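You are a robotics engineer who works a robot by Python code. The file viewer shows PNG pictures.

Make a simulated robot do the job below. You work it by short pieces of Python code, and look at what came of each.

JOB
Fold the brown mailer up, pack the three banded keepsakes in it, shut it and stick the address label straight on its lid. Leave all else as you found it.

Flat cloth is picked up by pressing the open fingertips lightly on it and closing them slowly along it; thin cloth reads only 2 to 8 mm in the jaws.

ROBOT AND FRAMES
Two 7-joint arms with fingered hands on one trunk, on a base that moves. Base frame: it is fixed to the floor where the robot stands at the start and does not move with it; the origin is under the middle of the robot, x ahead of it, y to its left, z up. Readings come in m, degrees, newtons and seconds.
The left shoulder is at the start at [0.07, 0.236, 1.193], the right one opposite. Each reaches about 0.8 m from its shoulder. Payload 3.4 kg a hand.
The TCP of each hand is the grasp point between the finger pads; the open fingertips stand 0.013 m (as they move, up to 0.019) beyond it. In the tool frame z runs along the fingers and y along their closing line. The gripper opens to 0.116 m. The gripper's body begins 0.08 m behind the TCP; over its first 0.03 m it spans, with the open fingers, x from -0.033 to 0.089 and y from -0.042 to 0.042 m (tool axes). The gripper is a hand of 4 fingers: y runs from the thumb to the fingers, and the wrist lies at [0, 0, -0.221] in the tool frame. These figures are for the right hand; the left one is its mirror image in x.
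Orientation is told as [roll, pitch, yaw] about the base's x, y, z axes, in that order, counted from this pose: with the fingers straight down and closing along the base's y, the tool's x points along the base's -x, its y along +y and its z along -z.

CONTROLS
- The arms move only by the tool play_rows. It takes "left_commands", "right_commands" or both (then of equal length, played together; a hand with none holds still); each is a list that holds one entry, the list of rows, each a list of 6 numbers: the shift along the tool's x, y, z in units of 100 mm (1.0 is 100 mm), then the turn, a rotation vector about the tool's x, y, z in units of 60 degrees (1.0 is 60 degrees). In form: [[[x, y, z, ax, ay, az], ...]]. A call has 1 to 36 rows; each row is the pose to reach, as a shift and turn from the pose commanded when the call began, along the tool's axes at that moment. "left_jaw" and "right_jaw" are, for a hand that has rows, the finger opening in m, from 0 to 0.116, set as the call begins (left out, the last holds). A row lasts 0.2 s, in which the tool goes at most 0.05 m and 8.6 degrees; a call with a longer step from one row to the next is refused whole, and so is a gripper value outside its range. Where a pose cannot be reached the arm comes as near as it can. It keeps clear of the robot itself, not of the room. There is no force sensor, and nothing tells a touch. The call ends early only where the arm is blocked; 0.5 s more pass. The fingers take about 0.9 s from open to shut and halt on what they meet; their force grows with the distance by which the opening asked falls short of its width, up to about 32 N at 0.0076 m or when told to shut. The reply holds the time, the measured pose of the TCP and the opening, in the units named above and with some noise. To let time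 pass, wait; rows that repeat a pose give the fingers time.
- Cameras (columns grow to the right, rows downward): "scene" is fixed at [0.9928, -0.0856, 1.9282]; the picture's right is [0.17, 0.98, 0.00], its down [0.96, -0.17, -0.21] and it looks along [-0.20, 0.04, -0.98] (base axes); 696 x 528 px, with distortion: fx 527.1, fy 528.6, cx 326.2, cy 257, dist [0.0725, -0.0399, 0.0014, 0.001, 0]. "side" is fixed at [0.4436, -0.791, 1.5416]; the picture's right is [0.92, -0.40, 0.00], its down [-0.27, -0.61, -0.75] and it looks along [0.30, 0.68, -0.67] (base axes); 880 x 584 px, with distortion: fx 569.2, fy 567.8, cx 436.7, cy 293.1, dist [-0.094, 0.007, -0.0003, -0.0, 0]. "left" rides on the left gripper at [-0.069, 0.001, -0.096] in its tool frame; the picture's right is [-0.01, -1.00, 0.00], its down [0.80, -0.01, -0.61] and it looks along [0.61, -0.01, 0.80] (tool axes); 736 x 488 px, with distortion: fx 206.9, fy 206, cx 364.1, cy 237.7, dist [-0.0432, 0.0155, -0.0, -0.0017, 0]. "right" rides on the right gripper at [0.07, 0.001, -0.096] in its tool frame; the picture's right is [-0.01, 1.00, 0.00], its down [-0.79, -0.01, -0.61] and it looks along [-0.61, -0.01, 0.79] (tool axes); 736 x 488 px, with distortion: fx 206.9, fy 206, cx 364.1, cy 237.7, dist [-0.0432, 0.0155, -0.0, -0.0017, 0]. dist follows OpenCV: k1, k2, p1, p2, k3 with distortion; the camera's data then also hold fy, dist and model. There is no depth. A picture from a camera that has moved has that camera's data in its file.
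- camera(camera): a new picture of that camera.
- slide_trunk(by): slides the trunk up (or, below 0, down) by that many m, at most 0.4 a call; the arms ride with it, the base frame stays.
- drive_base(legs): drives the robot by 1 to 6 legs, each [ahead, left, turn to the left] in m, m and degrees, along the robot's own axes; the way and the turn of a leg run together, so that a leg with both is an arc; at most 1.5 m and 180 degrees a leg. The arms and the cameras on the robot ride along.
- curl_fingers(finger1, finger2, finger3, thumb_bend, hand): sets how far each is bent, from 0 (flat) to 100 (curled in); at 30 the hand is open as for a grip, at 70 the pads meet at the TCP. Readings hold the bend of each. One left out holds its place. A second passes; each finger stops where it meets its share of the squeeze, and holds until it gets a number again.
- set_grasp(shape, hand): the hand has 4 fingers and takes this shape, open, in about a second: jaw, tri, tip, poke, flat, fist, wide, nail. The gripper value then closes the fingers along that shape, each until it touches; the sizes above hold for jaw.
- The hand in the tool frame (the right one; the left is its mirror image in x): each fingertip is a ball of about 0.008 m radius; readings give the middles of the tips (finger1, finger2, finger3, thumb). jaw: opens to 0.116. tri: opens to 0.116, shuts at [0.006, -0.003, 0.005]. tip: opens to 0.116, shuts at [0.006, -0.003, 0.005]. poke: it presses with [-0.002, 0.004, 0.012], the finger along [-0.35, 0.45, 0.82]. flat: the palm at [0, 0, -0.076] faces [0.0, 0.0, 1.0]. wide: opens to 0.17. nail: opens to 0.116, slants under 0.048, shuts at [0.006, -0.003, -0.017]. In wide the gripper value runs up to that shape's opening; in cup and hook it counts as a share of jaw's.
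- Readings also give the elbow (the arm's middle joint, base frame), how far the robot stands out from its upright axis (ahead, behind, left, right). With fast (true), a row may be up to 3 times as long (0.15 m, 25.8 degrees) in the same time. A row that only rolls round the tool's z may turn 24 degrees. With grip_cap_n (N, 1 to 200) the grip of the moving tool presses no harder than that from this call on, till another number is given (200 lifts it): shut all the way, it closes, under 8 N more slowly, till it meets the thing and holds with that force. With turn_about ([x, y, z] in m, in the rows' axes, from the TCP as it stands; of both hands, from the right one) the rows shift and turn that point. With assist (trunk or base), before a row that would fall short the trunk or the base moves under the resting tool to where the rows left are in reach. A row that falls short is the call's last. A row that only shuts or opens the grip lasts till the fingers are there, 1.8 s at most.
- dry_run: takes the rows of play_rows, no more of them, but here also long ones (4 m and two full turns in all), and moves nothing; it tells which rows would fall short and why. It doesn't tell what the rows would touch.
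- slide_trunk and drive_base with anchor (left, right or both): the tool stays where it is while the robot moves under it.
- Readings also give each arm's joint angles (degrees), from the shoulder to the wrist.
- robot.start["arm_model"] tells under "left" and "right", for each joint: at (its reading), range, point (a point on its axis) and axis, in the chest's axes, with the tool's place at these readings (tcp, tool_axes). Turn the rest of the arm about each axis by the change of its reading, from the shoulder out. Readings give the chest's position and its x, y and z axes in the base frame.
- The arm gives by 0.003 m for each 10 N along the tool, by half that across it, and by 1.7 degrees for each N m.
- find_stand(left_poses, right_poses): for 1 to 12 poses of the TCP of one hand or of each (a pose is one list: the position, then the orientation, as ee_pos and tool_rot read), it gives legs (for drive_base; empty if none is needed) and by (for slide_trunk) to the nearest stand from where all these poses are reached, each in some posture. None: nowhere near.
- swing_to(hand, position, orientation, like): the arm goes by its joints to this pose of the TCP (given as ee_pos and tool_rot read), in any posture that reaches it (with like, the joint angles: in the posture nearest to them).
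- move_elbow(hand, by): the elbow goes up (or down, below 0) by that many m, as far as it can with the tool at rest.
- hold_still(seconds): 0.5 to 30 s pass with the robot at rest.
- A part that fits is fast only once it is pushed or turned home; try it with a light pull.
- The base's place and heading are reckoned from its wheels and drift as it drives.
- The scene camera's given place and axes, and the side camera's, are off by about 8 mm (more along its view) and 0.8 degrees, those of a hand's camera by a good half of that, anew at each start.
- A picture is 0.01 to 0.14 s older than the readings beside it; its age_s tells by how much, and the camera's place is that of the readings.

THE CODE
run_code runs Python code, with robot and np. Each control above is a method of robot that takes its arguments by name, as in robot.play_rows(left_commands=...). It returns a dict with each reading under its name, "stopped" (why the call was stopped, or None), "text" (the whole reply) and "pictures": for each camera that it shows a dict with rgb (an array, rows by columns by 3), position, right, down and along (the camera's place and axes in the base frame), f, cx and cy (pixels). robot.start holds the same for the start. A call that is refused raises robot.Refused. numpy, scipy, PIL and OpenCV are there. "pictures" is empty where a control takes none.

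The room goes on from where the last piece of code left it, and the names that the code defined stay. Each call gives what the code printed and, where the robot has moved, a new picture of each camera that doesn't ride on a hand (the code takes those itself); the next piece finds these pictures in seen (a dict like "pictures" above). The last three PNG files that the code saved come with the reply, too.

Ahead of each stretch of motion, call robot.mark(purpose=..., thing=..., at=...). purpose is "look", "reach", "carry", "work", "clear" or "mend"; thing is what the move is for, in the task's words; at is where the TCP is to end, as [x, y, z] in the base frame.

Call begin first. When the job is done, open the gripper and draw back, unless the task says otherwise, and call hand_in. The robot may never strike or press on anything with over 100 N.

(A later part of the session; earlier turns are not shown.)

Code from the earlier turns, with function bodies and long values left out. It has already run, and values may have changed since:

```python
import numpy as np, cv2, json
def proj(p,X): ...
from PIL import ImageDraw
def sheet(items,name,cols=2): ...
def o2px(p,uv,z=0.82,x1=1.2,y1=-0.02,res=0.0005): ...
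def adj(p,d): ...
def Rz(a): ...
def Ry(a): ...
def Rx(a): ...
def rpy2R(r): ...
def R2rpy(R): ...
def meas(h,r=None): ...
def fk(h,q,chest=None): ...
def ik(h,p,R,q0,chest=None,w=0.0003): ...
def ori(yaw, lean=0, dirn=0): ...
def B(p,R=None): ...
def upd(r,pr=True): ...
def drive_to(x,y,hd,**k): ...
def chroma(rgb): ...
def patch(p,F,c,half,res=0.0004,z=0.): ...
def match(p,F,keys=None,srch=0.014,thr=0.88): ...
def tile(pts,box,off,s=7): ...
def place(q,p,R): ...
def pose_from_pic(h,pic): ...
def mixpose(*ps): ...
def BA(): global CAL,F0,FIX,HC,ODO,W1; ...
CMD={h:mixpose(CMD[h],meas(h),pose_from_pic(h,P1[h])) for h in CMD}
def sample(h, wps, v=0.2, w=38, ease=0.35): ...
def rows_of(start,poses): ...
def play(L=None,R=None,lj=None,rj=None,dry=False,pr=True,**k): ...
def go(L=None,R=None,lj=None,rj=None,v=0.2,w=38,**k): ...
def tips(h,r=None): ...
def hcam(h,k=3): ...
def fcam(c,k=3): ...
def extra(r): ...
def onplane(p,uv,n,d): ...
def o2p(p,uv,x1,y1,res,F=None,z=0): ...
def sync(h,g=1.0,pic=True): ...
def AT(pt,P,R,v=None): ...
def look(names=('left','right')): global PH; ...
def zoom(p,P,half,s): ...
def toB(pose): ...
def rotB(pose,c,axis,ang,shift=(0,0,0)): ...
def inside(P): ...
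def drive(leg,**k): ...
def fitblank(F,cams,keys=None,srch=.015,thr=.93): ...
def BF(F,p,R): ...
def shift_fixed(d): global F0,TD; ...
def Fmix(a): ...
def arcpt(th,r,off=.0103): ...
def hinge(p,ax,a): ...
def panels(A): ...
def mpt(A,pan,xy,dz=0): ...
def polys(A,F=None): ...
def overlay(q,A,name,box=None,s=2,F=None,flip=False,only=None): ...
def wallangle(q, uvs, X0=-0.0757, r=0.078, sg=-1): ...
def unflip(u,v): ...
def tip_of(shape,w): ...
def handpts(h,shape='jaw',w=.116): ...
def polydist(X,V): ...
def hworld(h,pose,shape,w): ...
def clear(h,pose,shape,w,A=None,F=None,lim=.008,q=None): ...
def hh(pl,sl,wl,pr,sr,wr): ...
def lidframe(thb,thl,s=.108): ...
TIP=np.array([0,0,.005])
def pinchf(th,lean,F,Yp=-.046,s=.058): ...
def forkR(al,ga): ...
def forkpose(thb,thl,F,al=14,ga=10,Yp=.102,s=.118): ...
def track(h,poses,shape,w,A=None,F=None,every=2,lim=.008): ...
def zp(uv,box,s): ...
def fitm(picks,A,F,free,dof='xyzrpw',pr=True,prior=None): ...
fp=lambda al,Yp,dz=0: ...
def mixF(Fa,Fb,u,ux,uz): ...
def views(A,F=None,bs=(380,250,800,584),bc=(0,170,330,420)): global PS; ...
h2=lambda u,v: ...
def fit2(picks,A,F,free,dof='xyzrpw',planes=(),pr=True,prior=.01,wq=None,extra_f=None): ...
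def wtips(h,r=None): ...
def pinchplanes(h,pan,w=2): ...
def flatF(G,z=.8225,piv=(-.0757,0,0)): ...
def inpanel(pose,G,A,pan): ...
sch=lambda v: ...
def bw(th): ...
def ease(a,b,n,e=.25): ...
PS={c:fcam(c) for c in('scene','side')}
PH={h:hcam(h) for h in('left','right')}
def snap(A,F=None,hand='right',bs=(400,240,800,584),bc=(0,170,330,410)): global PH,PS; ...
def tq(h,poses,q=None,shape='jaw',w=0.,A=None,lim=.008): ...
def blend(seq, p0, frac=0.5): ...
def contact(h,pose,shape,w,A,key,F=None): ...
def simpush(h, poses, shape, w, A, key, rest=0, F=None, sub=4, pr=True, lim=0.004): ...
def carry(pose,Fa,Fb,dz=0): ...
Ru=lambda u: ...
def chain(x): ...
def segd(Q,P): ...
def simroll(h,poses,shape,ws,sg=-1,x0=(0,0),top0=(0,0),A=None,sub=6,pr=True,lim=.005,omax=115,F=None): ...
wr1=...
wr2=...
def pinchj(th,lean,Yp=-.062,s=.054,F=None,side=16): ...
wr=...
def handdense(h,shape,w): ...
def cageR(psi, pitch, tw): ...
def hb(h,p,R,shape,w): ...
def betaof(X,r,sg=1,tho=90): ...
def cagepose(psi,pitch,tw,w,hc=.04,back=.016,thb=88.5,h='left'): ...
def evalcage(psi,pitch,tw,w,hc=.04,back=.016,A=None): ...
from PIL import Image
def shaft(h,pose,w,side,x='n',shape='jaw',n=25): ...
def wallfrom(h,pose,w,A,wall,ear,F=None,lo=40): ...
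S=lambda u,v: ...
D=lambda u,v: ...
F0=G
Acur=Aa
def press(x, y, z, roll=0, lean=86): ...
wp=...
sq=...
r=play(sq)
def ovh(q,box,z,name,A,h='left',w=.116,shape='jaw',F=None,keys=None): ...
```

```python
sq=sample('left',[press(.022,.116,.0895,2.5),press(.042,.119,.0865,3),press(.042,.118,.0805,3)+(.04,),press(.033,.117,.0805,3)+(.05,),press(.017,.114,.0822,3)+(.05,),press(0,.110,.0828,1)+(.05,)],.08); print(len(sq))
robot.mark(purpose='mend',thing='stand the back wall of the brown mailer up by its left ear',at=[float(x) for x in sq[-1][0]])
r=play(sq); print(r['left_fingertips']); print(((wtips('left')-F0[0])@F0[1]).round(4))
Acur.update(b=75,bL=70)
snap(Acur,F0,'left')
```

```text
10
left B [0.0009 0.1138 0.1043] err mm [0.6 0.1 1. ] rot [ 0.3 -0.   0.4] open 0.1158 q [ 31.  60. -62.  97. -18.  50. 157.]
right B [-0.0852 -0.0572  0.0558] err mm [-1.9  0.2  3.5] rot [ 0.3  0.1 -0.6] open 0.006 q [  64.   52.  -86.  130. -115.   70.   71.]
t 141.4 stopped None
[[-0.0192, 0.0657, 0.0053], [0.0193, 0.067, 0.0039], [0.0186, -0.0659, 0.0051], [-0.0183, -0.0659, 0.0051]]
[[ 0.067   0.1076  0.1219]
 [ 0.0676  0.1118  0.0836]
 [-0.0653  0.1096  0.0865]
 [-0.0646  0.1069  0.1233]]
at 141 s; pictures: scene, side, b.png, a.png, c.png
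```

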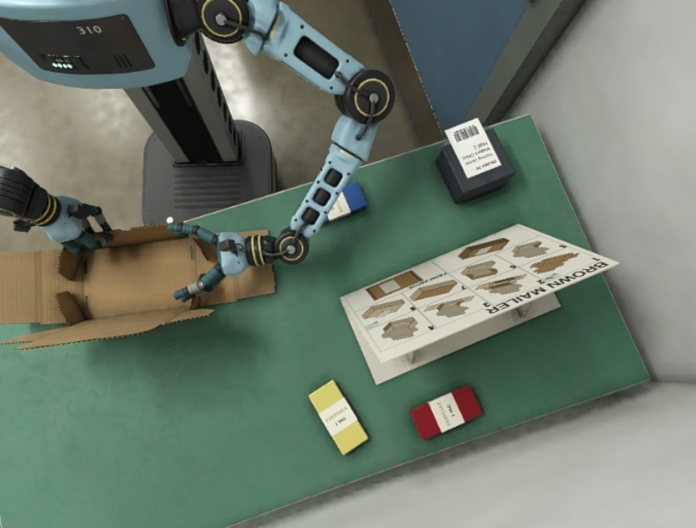

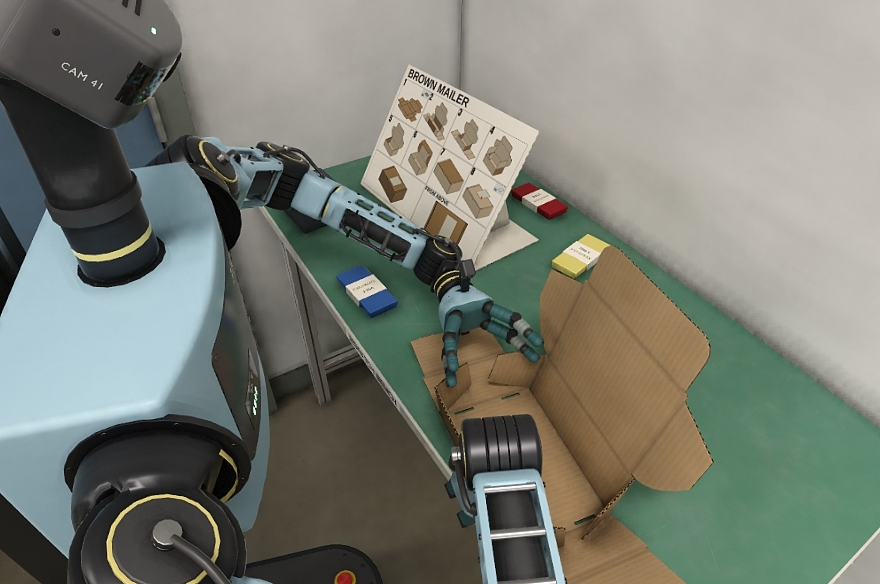

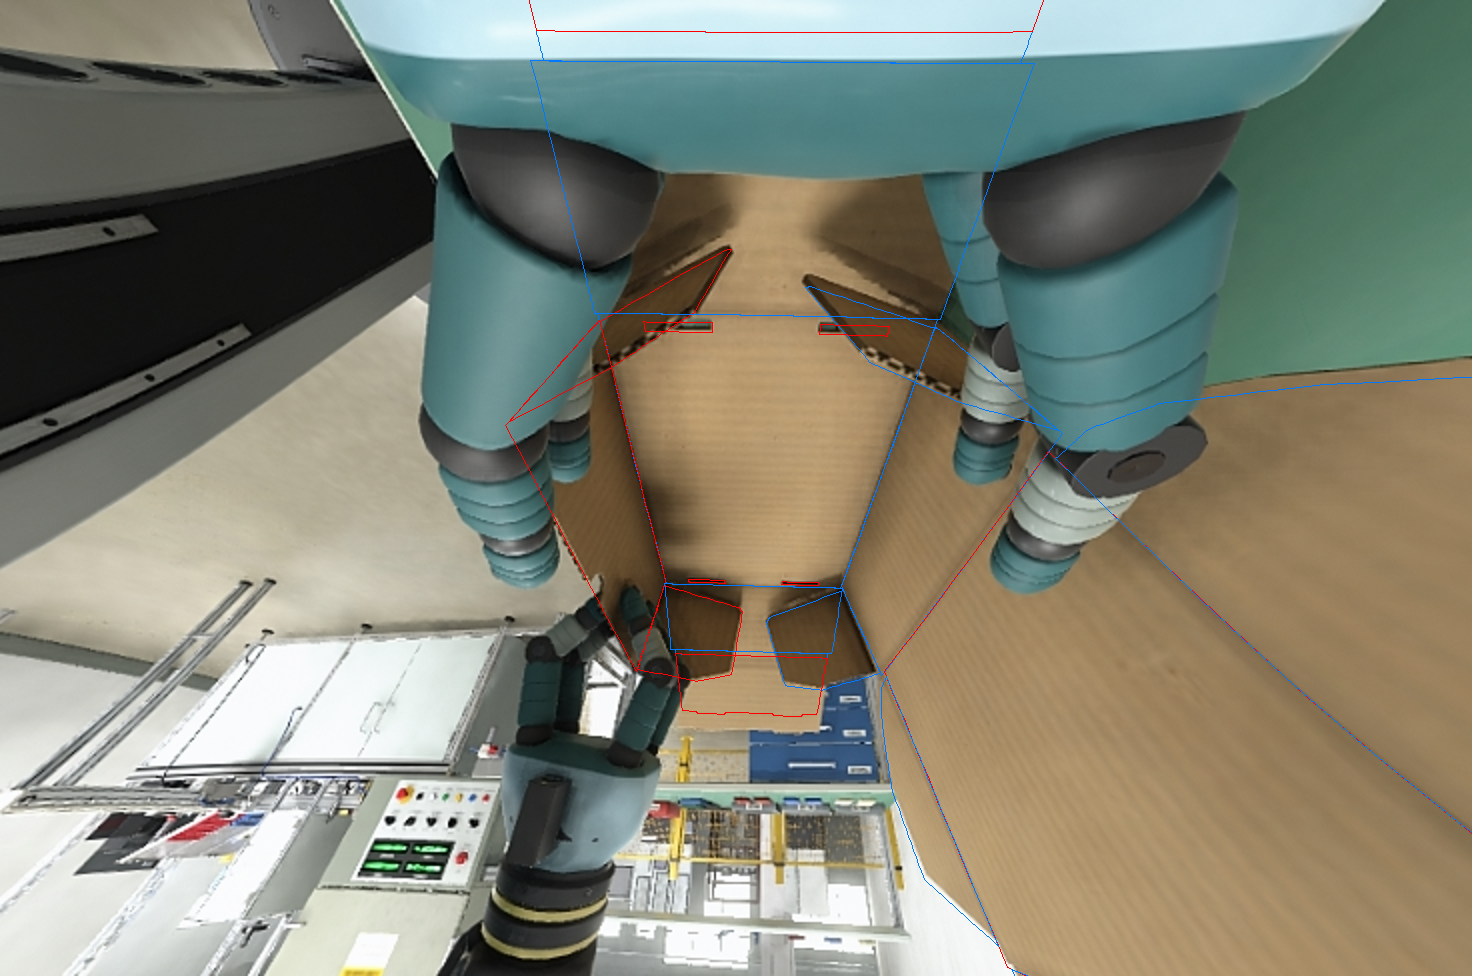

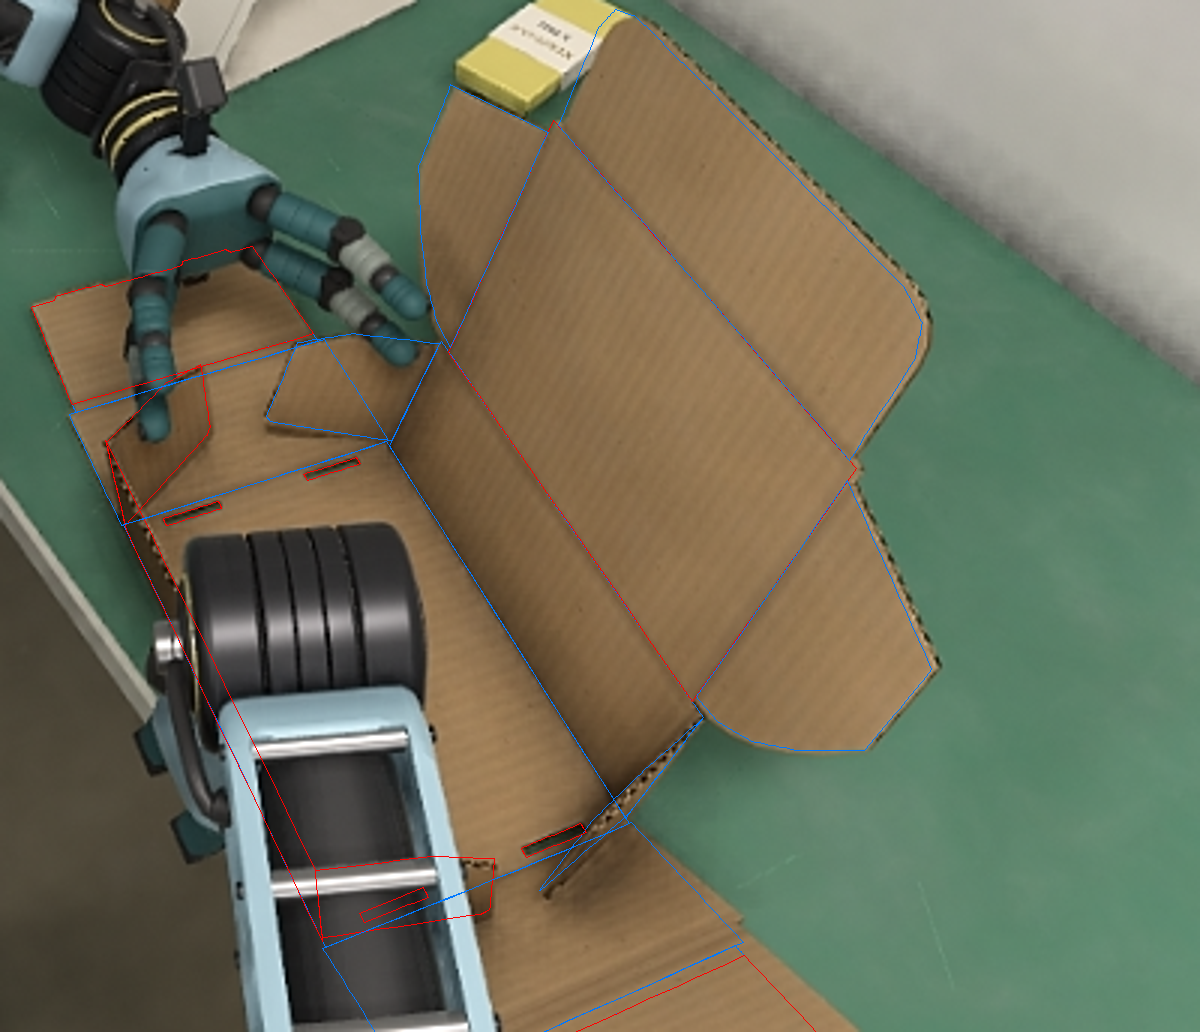

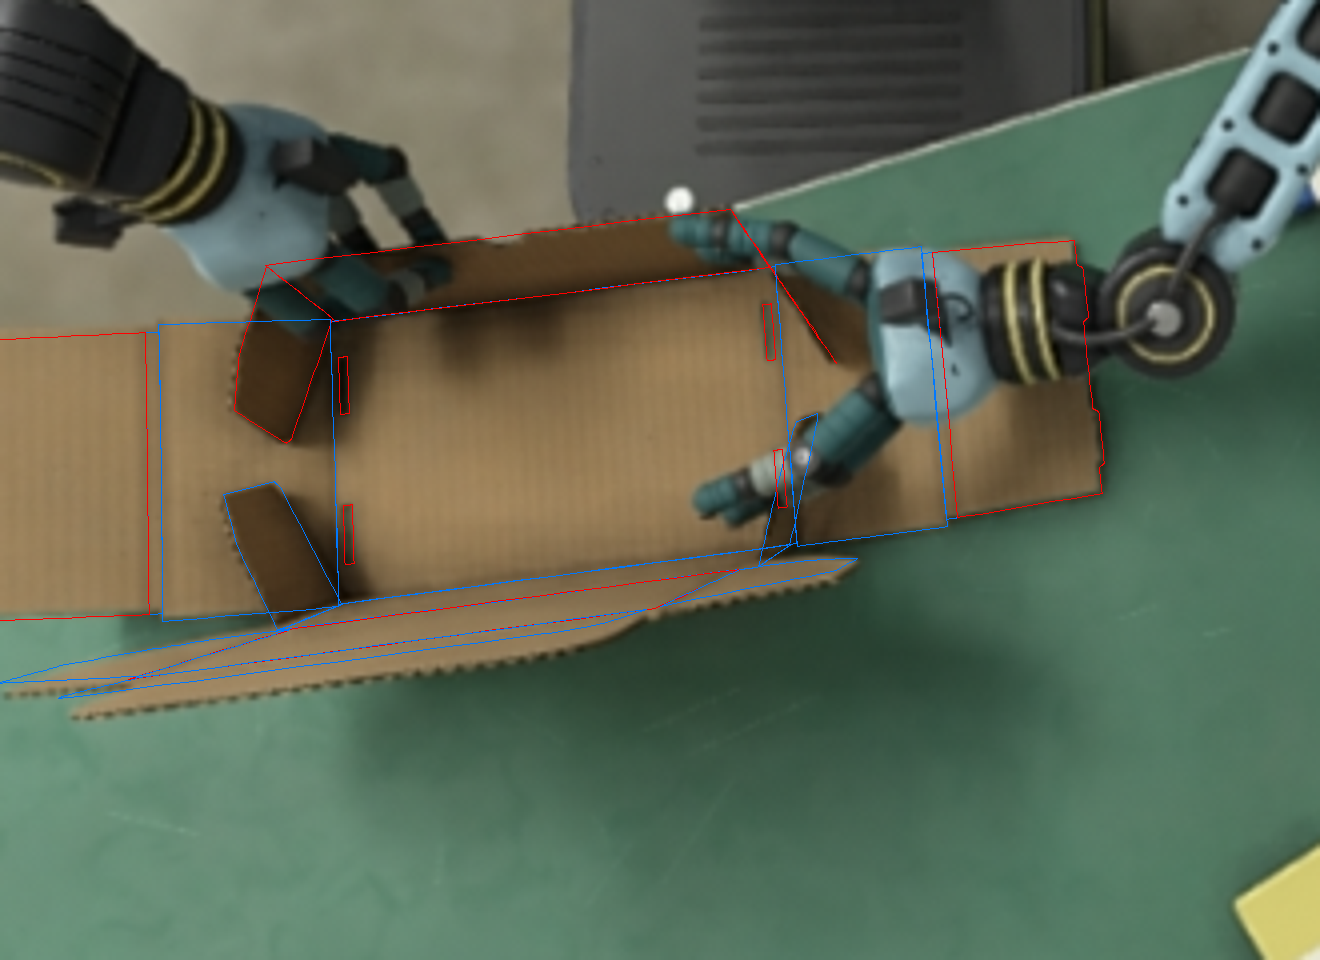

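```python
sc,sd,lc,rc=PS['scene'],PS['side'],PH['left'],PH['right']
overlay(sc,Acur,'c.png',(0,220,160,380),7,F=F0)
overlay(sd,Acur,'a.png',(480,440,780,584),4,F=F0)
overlay(lc,Acur,'b.png',(290,100,440,220),8,F=F0,flip=True)
for w_ in (wr,wr1,wr2):
    print([ (toB(x[:2])[0].round(3),R2rpy(toB(x[:2])[1]).round(0) if hasattr(R2rpy(toB(x[:2])[1]),'round') else R2rpy(toB(x[:2])[1])) for x in w_])
print(inside(B((-.073,-.27,0))),inside(B((-.0757,-.118,0))),inside(B((0,-.27,0))),inside(B((-.073,.28,0))))
```

```text
[(array([-0.045, -0.179,  0.061]), array([78., -1.,  3.])), (array([-0.128, -0.2  ,  0.08 ]), array([64., -7., 17.])), (array([-0.154, -0.147,  0.109]), array([ 33., -20.,  47.])), (array([-0.131, -0.057,  0.095]), array([ -8., -16.,  93.])), (array([-0.11 , -0.057,  0.052]), array([-12., -16.,  95.]))]
[(array([ 0.026, -0.172,  0.05 ]), array([ 60.,   4., -12.])), (array([-0.039, -0.272,  0.057]), array([ 70.,   2., -12.])), (array([-0.08 , -0.313,  0.017]), array([ 76.,  -0., -11.])), (array([-0.081, -0.295, -0.032]), array([ 76.,  -0., -11.])), (array([-0.081, -0.271, -0.032]), array([ 76.,  -0., -11.]))]
[(array([-0.079, -0.261, -0.017]), array([ 76.,  -0., -11.])), (array([-0.078, -0.245,  0.023]), array([78.,  0., -5.])), (array([-0.063, -0.21 ,  0.057]), array([80.,  0.,  3.])), (array([-0.026, -0.156,  0.056]), array([80.,  0.,  3.])), (array([-0.011, -0.12 ,  0.055]), array([80., -0.,  1.]))]
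[-0.0299] [-0.0041] [0.0418] [0.073]
at 141 s; pictures: c.png, a.png, b.png
```

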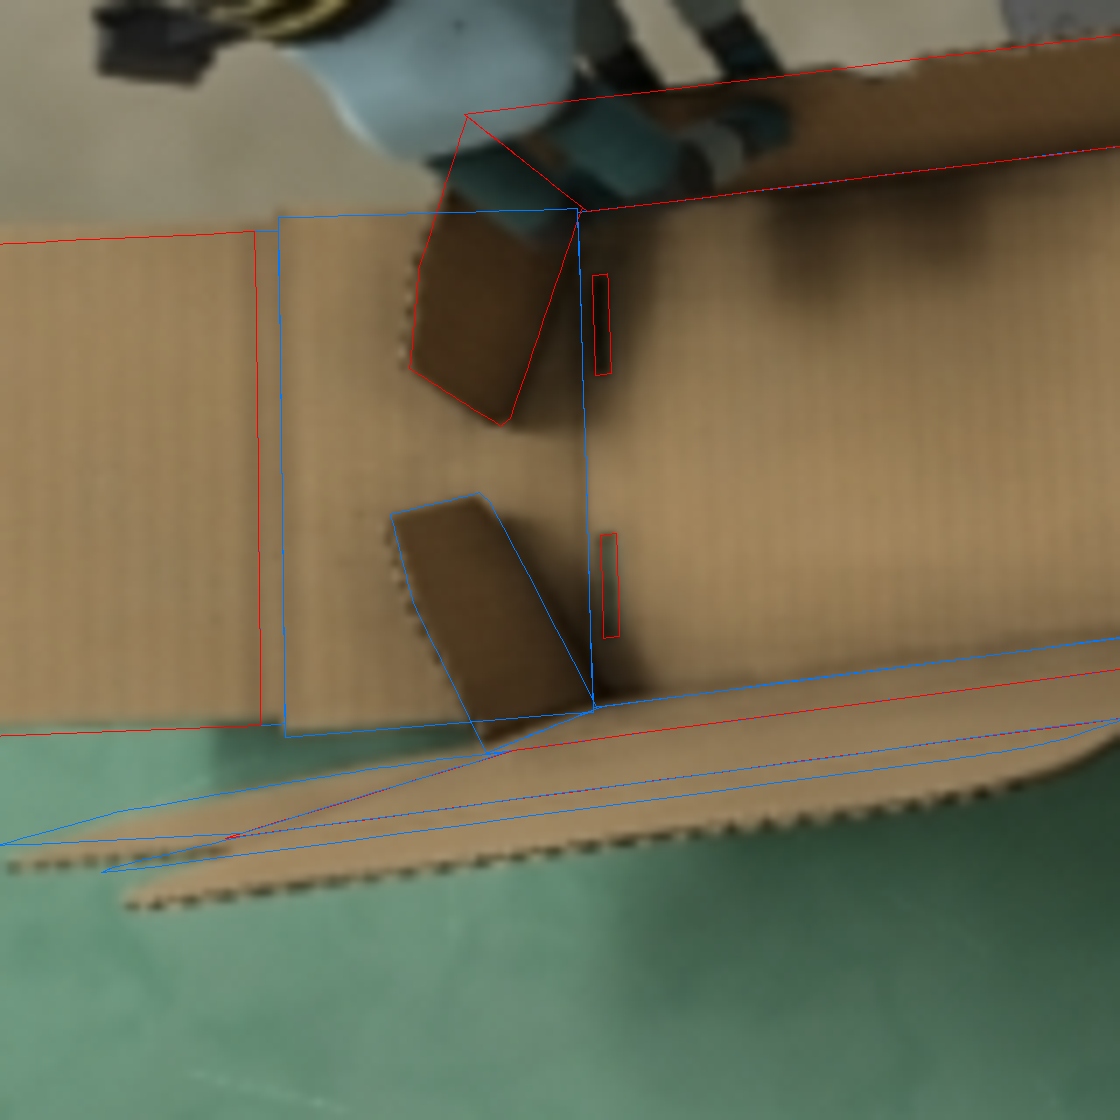

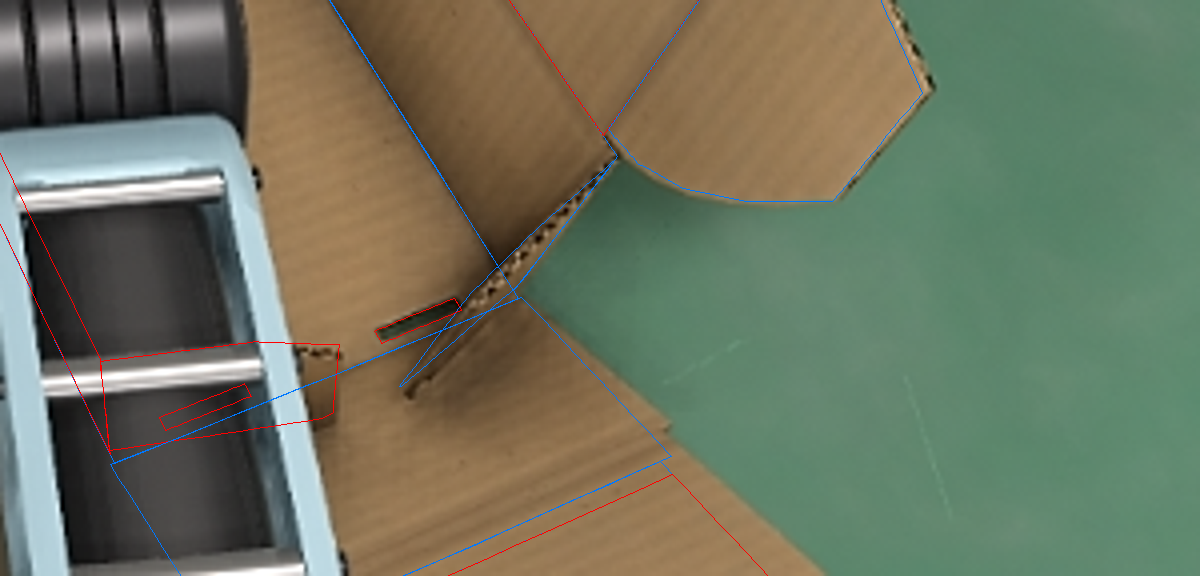

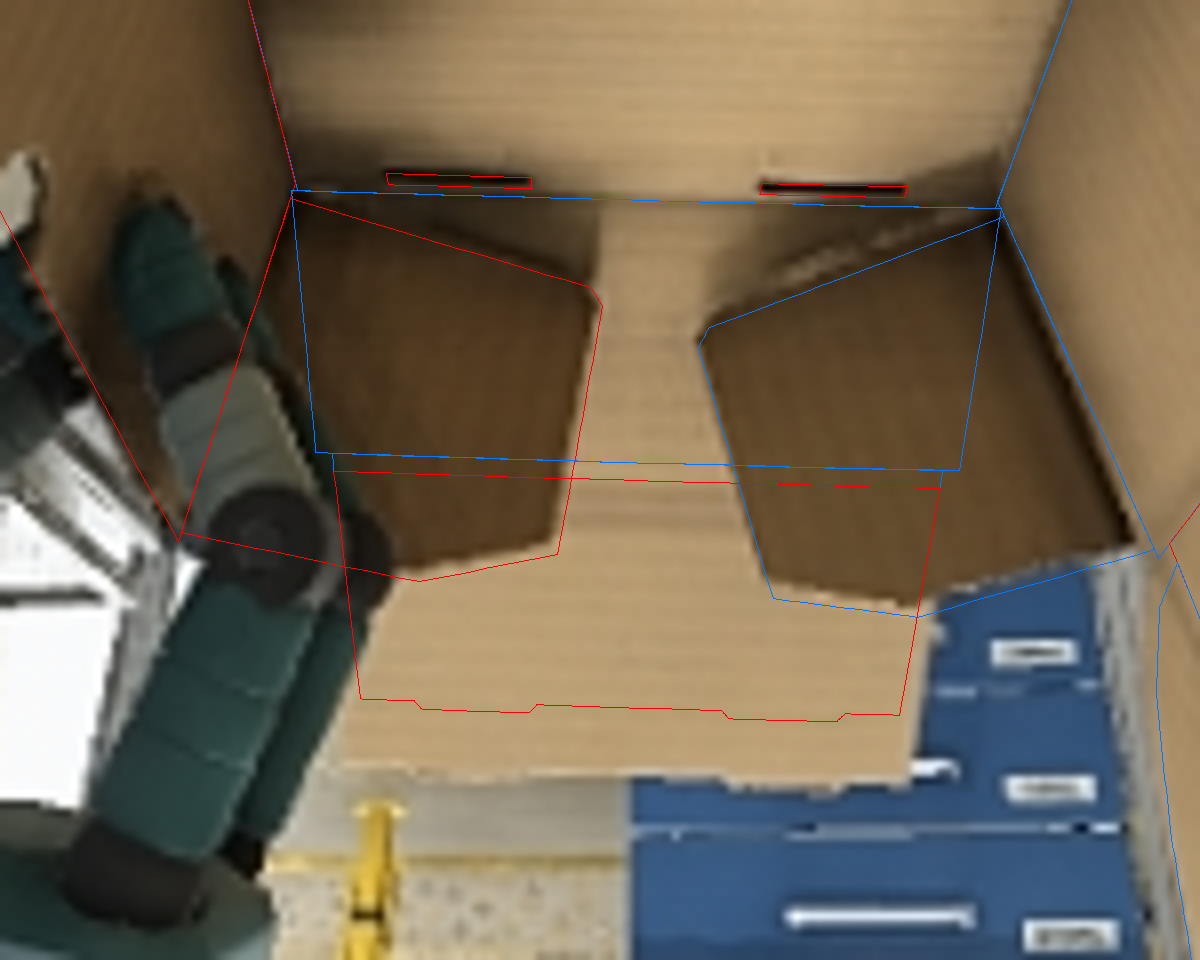

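```python
pk=[(lc,zp((1199-905,959-783),(290,100),8),'iR',(.07,-.28)),(sd,zp((667,427),(480,440),4),'oR',(.077,-.197)),(sc,zp((283,730),(0,220),7),'oR',(.077,-.197))]
G,Aa=fit2(pk,Acur,F0,['oR','iR'],''); Acur.update(oR=Aa['oR'],iR=Aa['iR'],bL=67,lid=1.5)
Rh=ori(0,78,270); Rh0=ori(-8,72,258)
A1={**Acur,'f':74}
w1=[AT(TIP,(-.093,-.060,.075),toB(CMD['right'])[1]),AT(TIP,(-.112,-.085,.112),ori(78,24,262)),AT(TIP,(-.142,-.185,.100),ori(35,48,258)),AT(TIP,(-.128,-.268,.055),ori(2,68,258)),AT(TIP,(-.10,-.285,.038),Rh0)]
s1=sample('right',w1,.2); print(len(s1)); track('right',s1,'jaw',.04,A1,every=2)
c0=CMD['right']; CMD['right']=s1[-1]
w2=[AT(TIP,(-.06,-.268,.040),ori(-5,74,262)),AT(TIP,(-.025,-.235,.054),Rh),AT(TIP,(-.005,-.19,.064),Rh,.08),AT(TIP,(0,-.152,.066),Rh,.06)]
s2=sample('right',w2,.12); CMD['right']=c0; print(len(s2))
As=simroll('right',s2,'jaw',.012,-1,(Acur['oR'],0),(2*Acur['oR'],0),A1)
track('right',s2,'jaw',.012,As,every=2)
```

```text
pose [ 0.734  -0.4479  0.8225] [ 0.    0.   -2.98] {'oR': 30.1, 'iR': 1.5} res [0.7 0.8 0.3] []
18
  r 0 [  65.   51.  -86.  129. -114.   70.   71.] 0.0 0.0 []
  r 2 [  67.   60.  -80.  135. -102.   70.   74.] 0.0 0.0 []
  r 4 [ 65.  72. -78. 137. -91.  63.  74.] 0.0 0.0 []
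  r 6 [ 62.  85. -79. 137. -80.  53.  69.] 0.0 0.0 []
  r 8 [ 60.  95. -84. 135. -65.  46.  59.] 0.0 0.0 []
  r 10 [ 60.  99. -89. 128. -47.  45.  49.] 0.0 0.0 []
  r 12 [ 58.  97. -94. 116. -31.  52.  41.] 0.0 0.0 []
  r 14 [ 56.  91. -97. 101. -17.  60.  37.] 0.0 0.0 []
  r 16 [ 53.  82. -98.  85.  -8.  69.  42.] 0.0 0.0 []
  r 17 [ 53.  80. -99.  82.  -7.  71.  43.] 0.0 0.0 []
13
0 [-0.095 -0.288  0.04 ] w0.012 o,beta [30.  0.] [] []
1 [-0.079 -0.282  0.04 ] w0.012 o,beta [30.  0.] [] []
2 [-0.059 -0.272  0.042] w0.012 o,beta [30.  0.] [] ['table:mid-n 3']
3 [-0.042 -0.259  0.047] w0.012 o,beta [31.  1.] ['i:mid+c r83 0.0'] []
4 [-0.027 -0.243  0.054] w0.012 o,beta [34.  6.] ['i:mid+c r82 0.0'] []
5 [-0.019 -0.23   0.058] w0.012 o,beta [36. 10.] ['i:mid+n r82 0.0'] []
6 [-0.012 -0.217  0.061] w0.012 o,beta [40. 13.] ['i:tip+c r33 -0.0'] []
7 [-0.007 -0.203  0.064] w0.012 o,beta [46. 14.] ['i:tip+c r25 -0.0'] []
8 [-0.004 -0.191  0.065] w0.012 o,beta [53. 16.] ['i:tip+c r18 -0.0'] []
9 [-0.002 -0.18   0.066] w0.012 o,beta [59. 17.] ['i:tip+c r13 -0.0'] []
10 [-0.001 -0.169  0.067] w0.012 o,beta [67. 14.] ['i:tip+c r10 -0.0'] []
11 [-0.    -0.16   0.067] w0.012 o,beta [73. 12.] ['i:tip+c r9 -0.0'] []
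12 [-0.    -0.157  0.067] w0.012 o,beta [75. 11.] ['o:tip+c r87 2.0', 'i:tip+c r9 0.0'] ['bR:tip+n 5']
  r 0 [ 37.  78. -79.  81. -12.  72.  47.] 0.0 0.0 []
  r 2 [ 42.  69. -79.  72. -16.  77.  52.] 0.0 0.0 ['table:mid-n 3']
  r 4 [ 48.  59. -80.  61. -18.  85.  58.] 0.0 0.0 ['iR:mid+c 1']
  r 6 [ 50.  56. -80.  63. -19.  83.  60.] 0.0 0.0 ['iR:tip+c 1']
  r 8 [ 51.  55. -80.  67. -19.  78.  62.] 0.0 0.0 ['iR:tip+n 1']
  r 10 [ 51.  55. -80.  69. -20.  75.  64.] 0.0 0.0 ['oR:tip+c 4', 'sR:tip+c 1', 'iR:tip+c 0']
  r 12 [ 51.  54. -80.  71. -20.  73.  64.] 0.0 0.0 ['fR:tip+c 7', 'bR:tip+n 5', 'oR:tip+c 2', 'sR:tip+c 0', 'iR:tip+c 0']
at 141 s; pictures: none, as the robot has not moved
```

```python
Rh0=ori(-6,74,262)
w1=[AT(TIP,(-.092,-.058,.066),toB(CMD['right'])[1],.08),AT(TIP,(-.104,-.066,.098),ori(86,19,258)),AT(TIP,(-.120,-.100,.116),ori(72,27,260)),AT(TIP,(-.142,-.195,.105),ori(33,49,258)),AT(TIP,(-.122,-.275,.064),ori(3,68,259)),AT(TIP,(-.08,-.292,.058),Rh0)]
s1=sample('right',w1,.2); print(len(s1)); track('right',s1,'jaw',.036,{**Acur,'f':73,'oR':34},every=2)
robot.mark(purpose='reach',thing='right side wall of the brown mailer',at=[float(x) for x in s1[-1][0]])
r=play(R=s1,rj=.036); print(r['left_fingertips']); print(((wtips('left')-F0[0])@F0[1]).round(4))
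Acur.update(f=73)
snap(Acur,F0,'left')
```

```text
19
  r 0 [  65.   51.  -86.  129. -115.   70.   70.] 0.0 0.0 []
  r 2 [  67.   55.  -82.  133. -106.   72.   74.] 0.0 0.0 []
  r 4 [ 66.  69. -78. 138. -95.  66.  76.] 0.0 0.0 []
  r 6 [ 64.  82. -79. 139. -84.  56.  71.] 0.0 0.0 []
  r 8 [ 62.  93. -82. 136. -69.  49.  62.] 0.0 0.0 []
  r 10 [ 61. 100. -88. 131. -53.  46.  52.] 0.0 0.0 []
  r 12 [ 61.  99. -92. 120. -36.  51.  44.] 0.0 0.0 []
  r 14 [ 58.  93. -96. 105. -22.  60.  39.] 0.0 0.0 []
  r 16 [ 56.  85. -98.  88. -12.  70.  42.] 0.0 0.0 []
  r 18 [ 56.  76. -97.  75.  -9.  79.  49.] 0.0 0.0 []
left B [0.0011 0.1133 0.104 ] err mm [ 0.7 -0.4  0.7] rot [0.4 0.  0.4] open 0.1159 q [ 32.  61. -63.  97. -17.  50. 156.]
right B [-0.0828 -0.2952  0.0626] err mm [-2.2  1.6  3.2] rot [-0.2  0.1  0.3] open 0.0361 q [ 51.  78. -91.  78. -11.  78.  50.]
t 145.8 stopped None
[[-0.0192, 0.0657, 0.0053], [0.0185, 0.0662, 0.0048], [0.0186, -0.0659, 0.0051], [-0.0183, -0.0659, 0.0051]]
[[ 0.0671  0.107   0.1215]
 [ 0.0669  0.1104  0.084 ]
 [-0.0652  0.1092  0.0863]
 [-0.0645  0.1063  0.1231]]
at 146 s; pictures: scene, side, b.png, a.png, c.png
```

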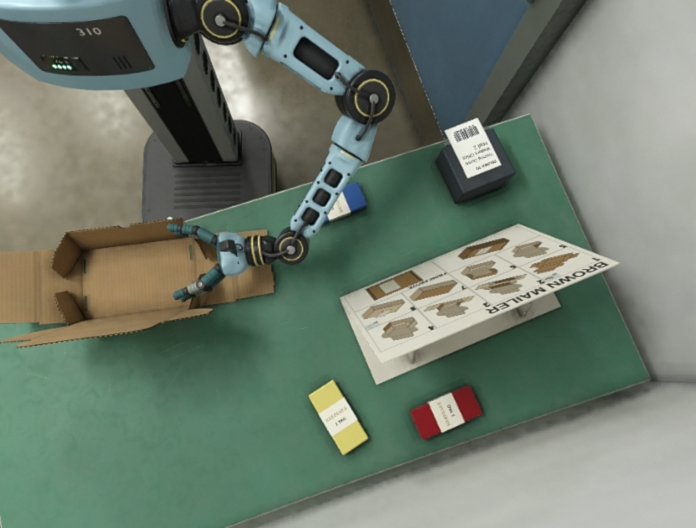

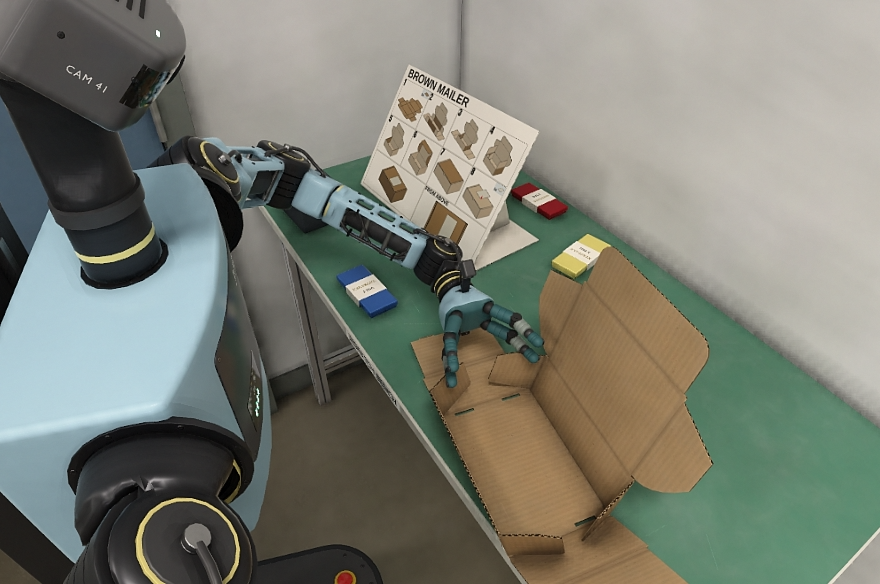

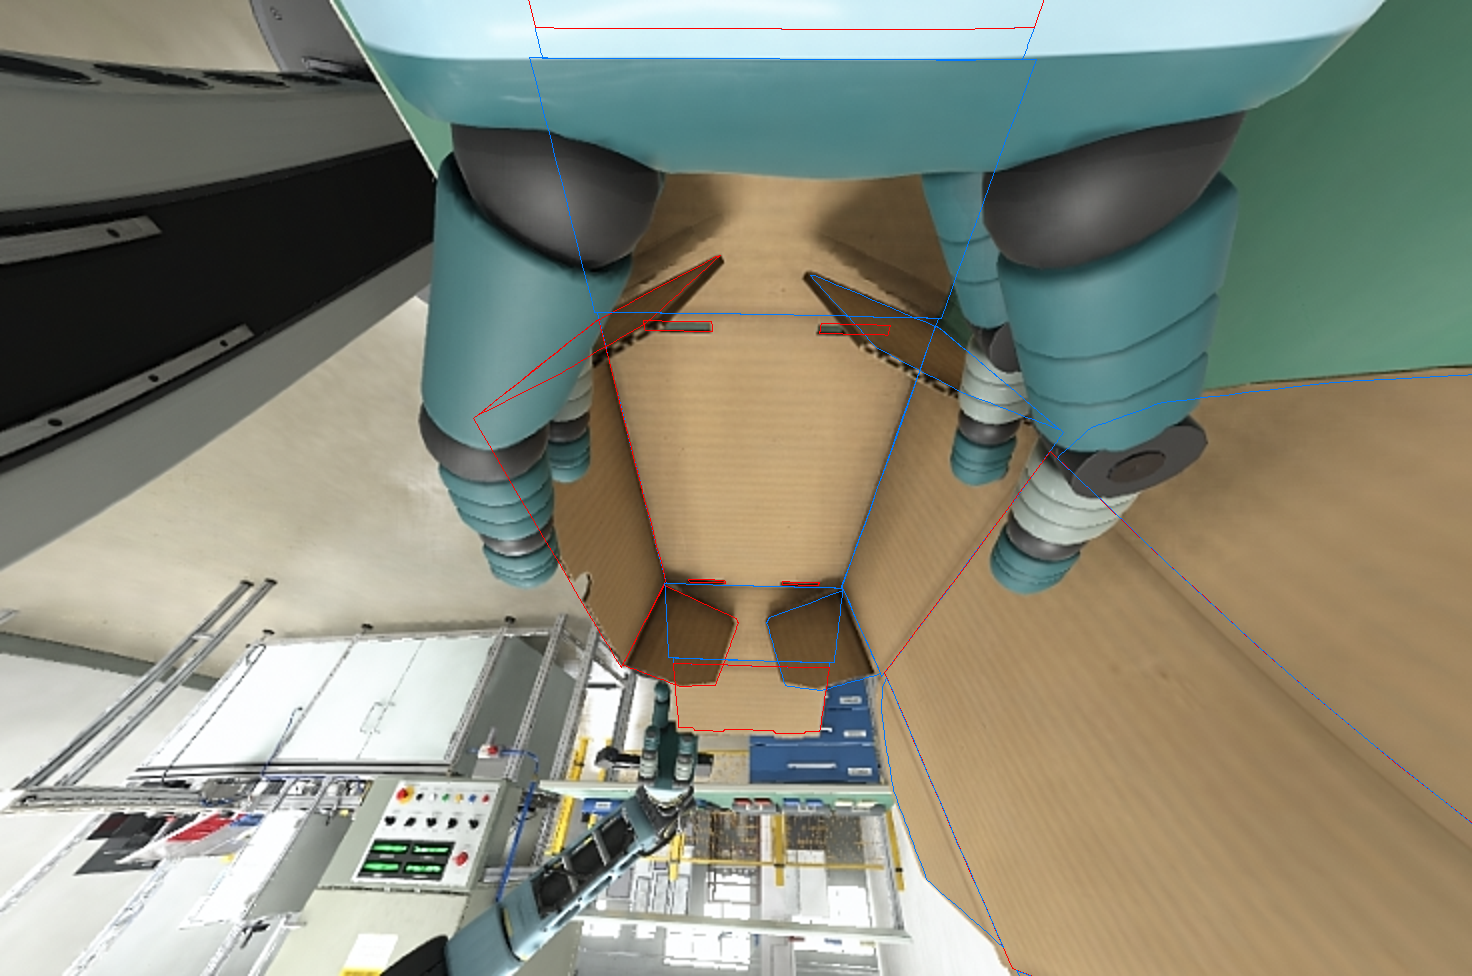

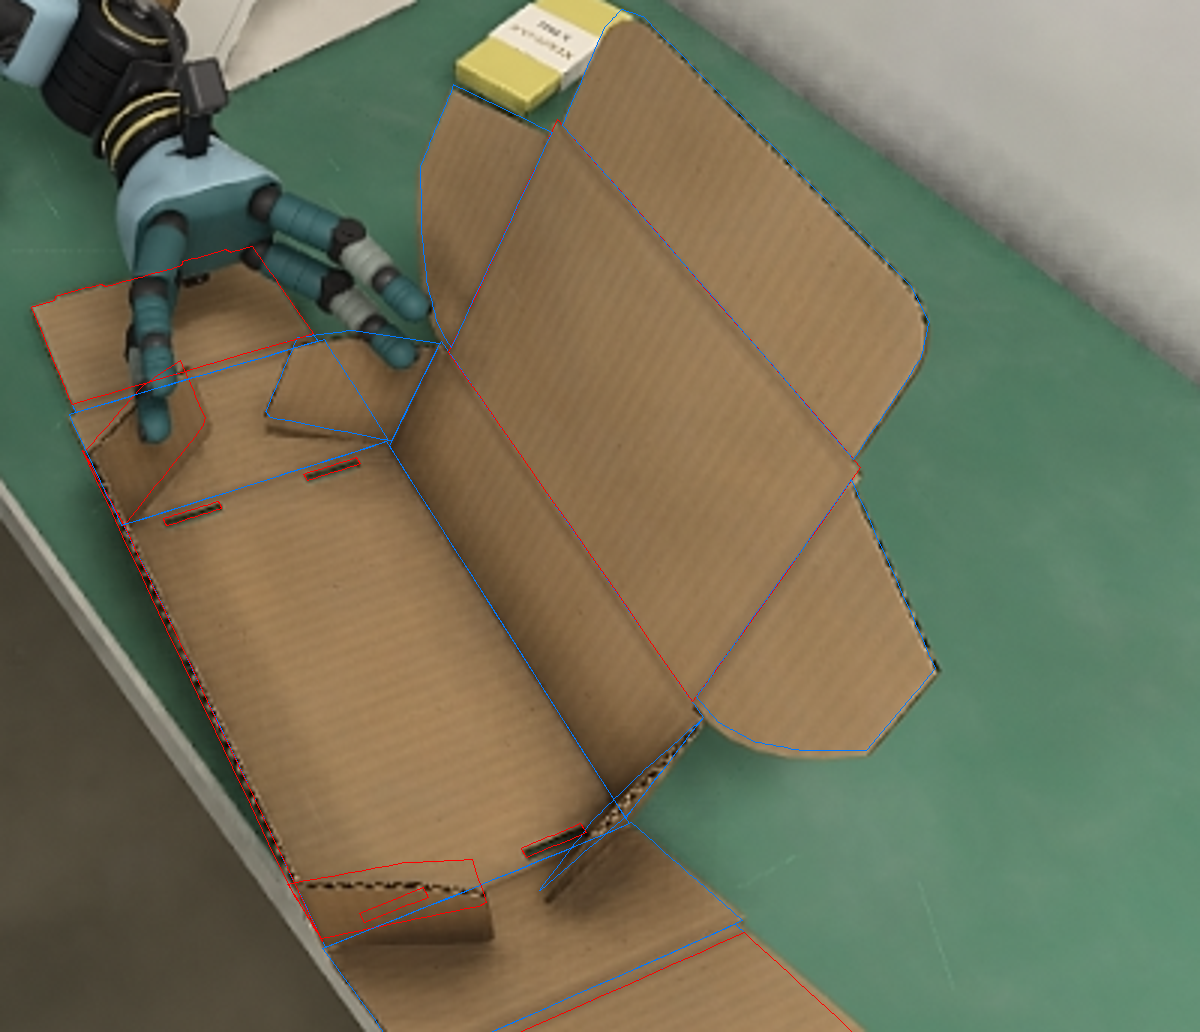

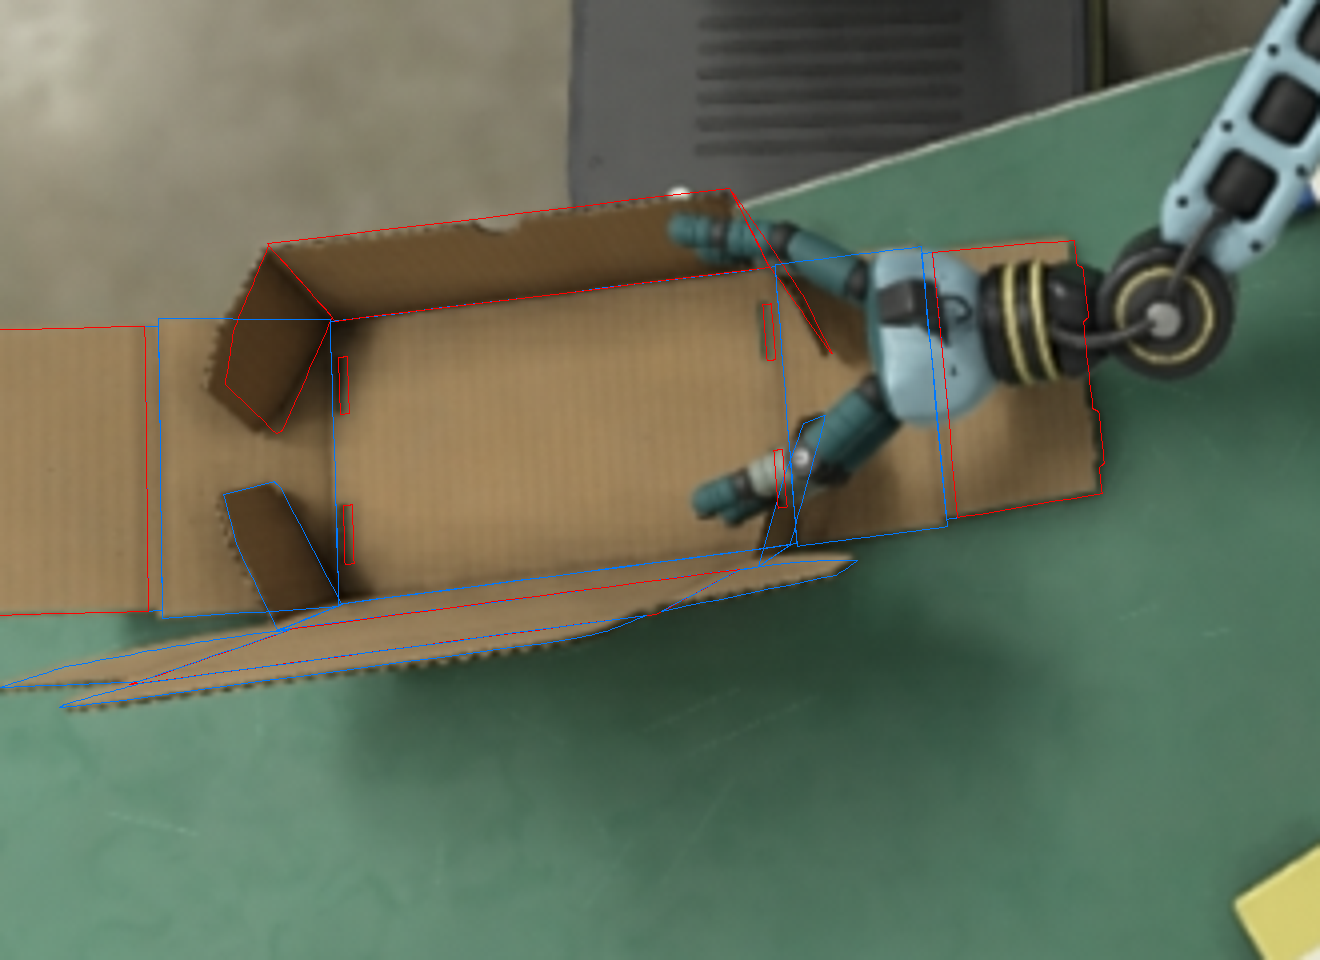

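```python
Acur.update(f=74,fR=66)
w2=[AT(TIP,(-.03,-.281,.050),ori(-3,75,266)),AT(TIP,(-.002,-.262,.047),ori(0,76,270)),AT(TIP,(0,-.236,.058),Rh,.08),AT(TIP,(0,-.205,.064),Rh,.07),AT(TIP,(0,-.175,.059),Rh,.06),AT(TIP,(0,-.153,.054),Rh,.05)]
s2=sample('right',w2,.12); print(len(s2))
As=simroll('right',s2,'jaw',.012,-1,(30,0),(60,0),Acur)
sl=sample('left',[press(0,.110,.0815,.5)],.01)
robot.mark(purpose='work',thing='raise the right side wall of the brown mailer',at=[float(x) for x in s2[-1][0]])
r=play(sl,s2,rj=.012); print(r['left_fingertips']); print(((wtips('left')-F0[0])@F0[1]).round(4))
Acur.update({k:As[-1][k] for k in('oR','sR','iR')}); Acur.update(fR=80,bR=80)
snap(Acur,F0,'left')
```

```text
15
0 [-0.075 -0.296  0.058] w0.012 o,beta [30.  0.] [] []
1 [-0.057 -0.293  0.055] w0.012 o,beta [30.  0.] [] []
2 [-0.035 -0.287  0.052] w0.012 o,beta [30.  0.] [] []
3 [-0.014 -0.279  0.049] w0.012 o,beta [30.  0.] [] []
4 [-0.001 -0.263  0.049] w0.012 o,beta [30.  0.] ['i:mid+n r81 0.0'] []
5 [-0.    -0.25   0.055] w0.012 o,beta [33.  5.] ['i:mid+c r81 0.0'] []
6 [ 0.    -0.236  0.06 ] w0.012 o,beta [36. 10.] ['i:mid+c r80 -0.0'] []
7 [ 0.    -0.223  0.064] w0.012 o,beta [38. 13.] ['i:tip+c r40 -0.0'] []
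8 [ 0.    -0.21   0.065] w0.012 o,beta [44. 14.] ['i:tip+c r31 -0.0'] []
9 [ 0.    -0.199  0.064] w0.012 o,beta [48. 16.] ['i:tip+c r22 -0.0'] []
10 [-0.    -0.188  0.062] w0.012 o,beta [54. 16.] ['i:tip+c r14 -0.0'] []
11 [ 0.    -0.177  0.059] w0.012 o,beta [60. 12.] ['i:tip+c r10 -0.0'] []
12 [ 0.    -0.168  0.057] w0.012 o,beta [66. 10.] ['o:tip+c r83 0.3', 'i:tip+c r10 0.6'] []
13 [ 0.    -0.16   0.056] w0.012 o,beta [70.  9.] ['o:tip+c r78 -0.0'] ['fR:tip+c 3']
14 [-0.    -0.158  0.055] w0.012 o,beta [72.  8.] ['o:tip+c r76 0.0'] ['fR:tip+c 1', 'bR:tip+n 4']
left B [-0.0006  0.1124  0.1033] err mm [-0.8 -1.2  1.9] rot [0.5 0.1 0.4] open 0.1157 q [ 32.  61. -63.  98. -17.  50. 156.]
right B [ 0.0008 -0.1576  0.0552] err mm [0.8 0.3 0.2] rot [ 0.2 -0.1 -0.1] open 0.013 q [ 59.  54. -94.  71. -11.  72.  58.]
t 149.4 stopped None
[[-0.0192, 0.0657, 0.0053], [0.0191, 0.0669, 0.0046], [0.0191, -0.0661, 0.0038], [-0.0183, -0.0659, 0.0051]]
[[ 0.0653  0.1061  0.1213]
 [ 0.0661  0.1098  0.0832]
 [-0.0669  0.1097  0.0846]
 [-0.0663  0.1054  0.1218]]
at 149 s; pictures: scene, side, b.png, a.png, c.png
```

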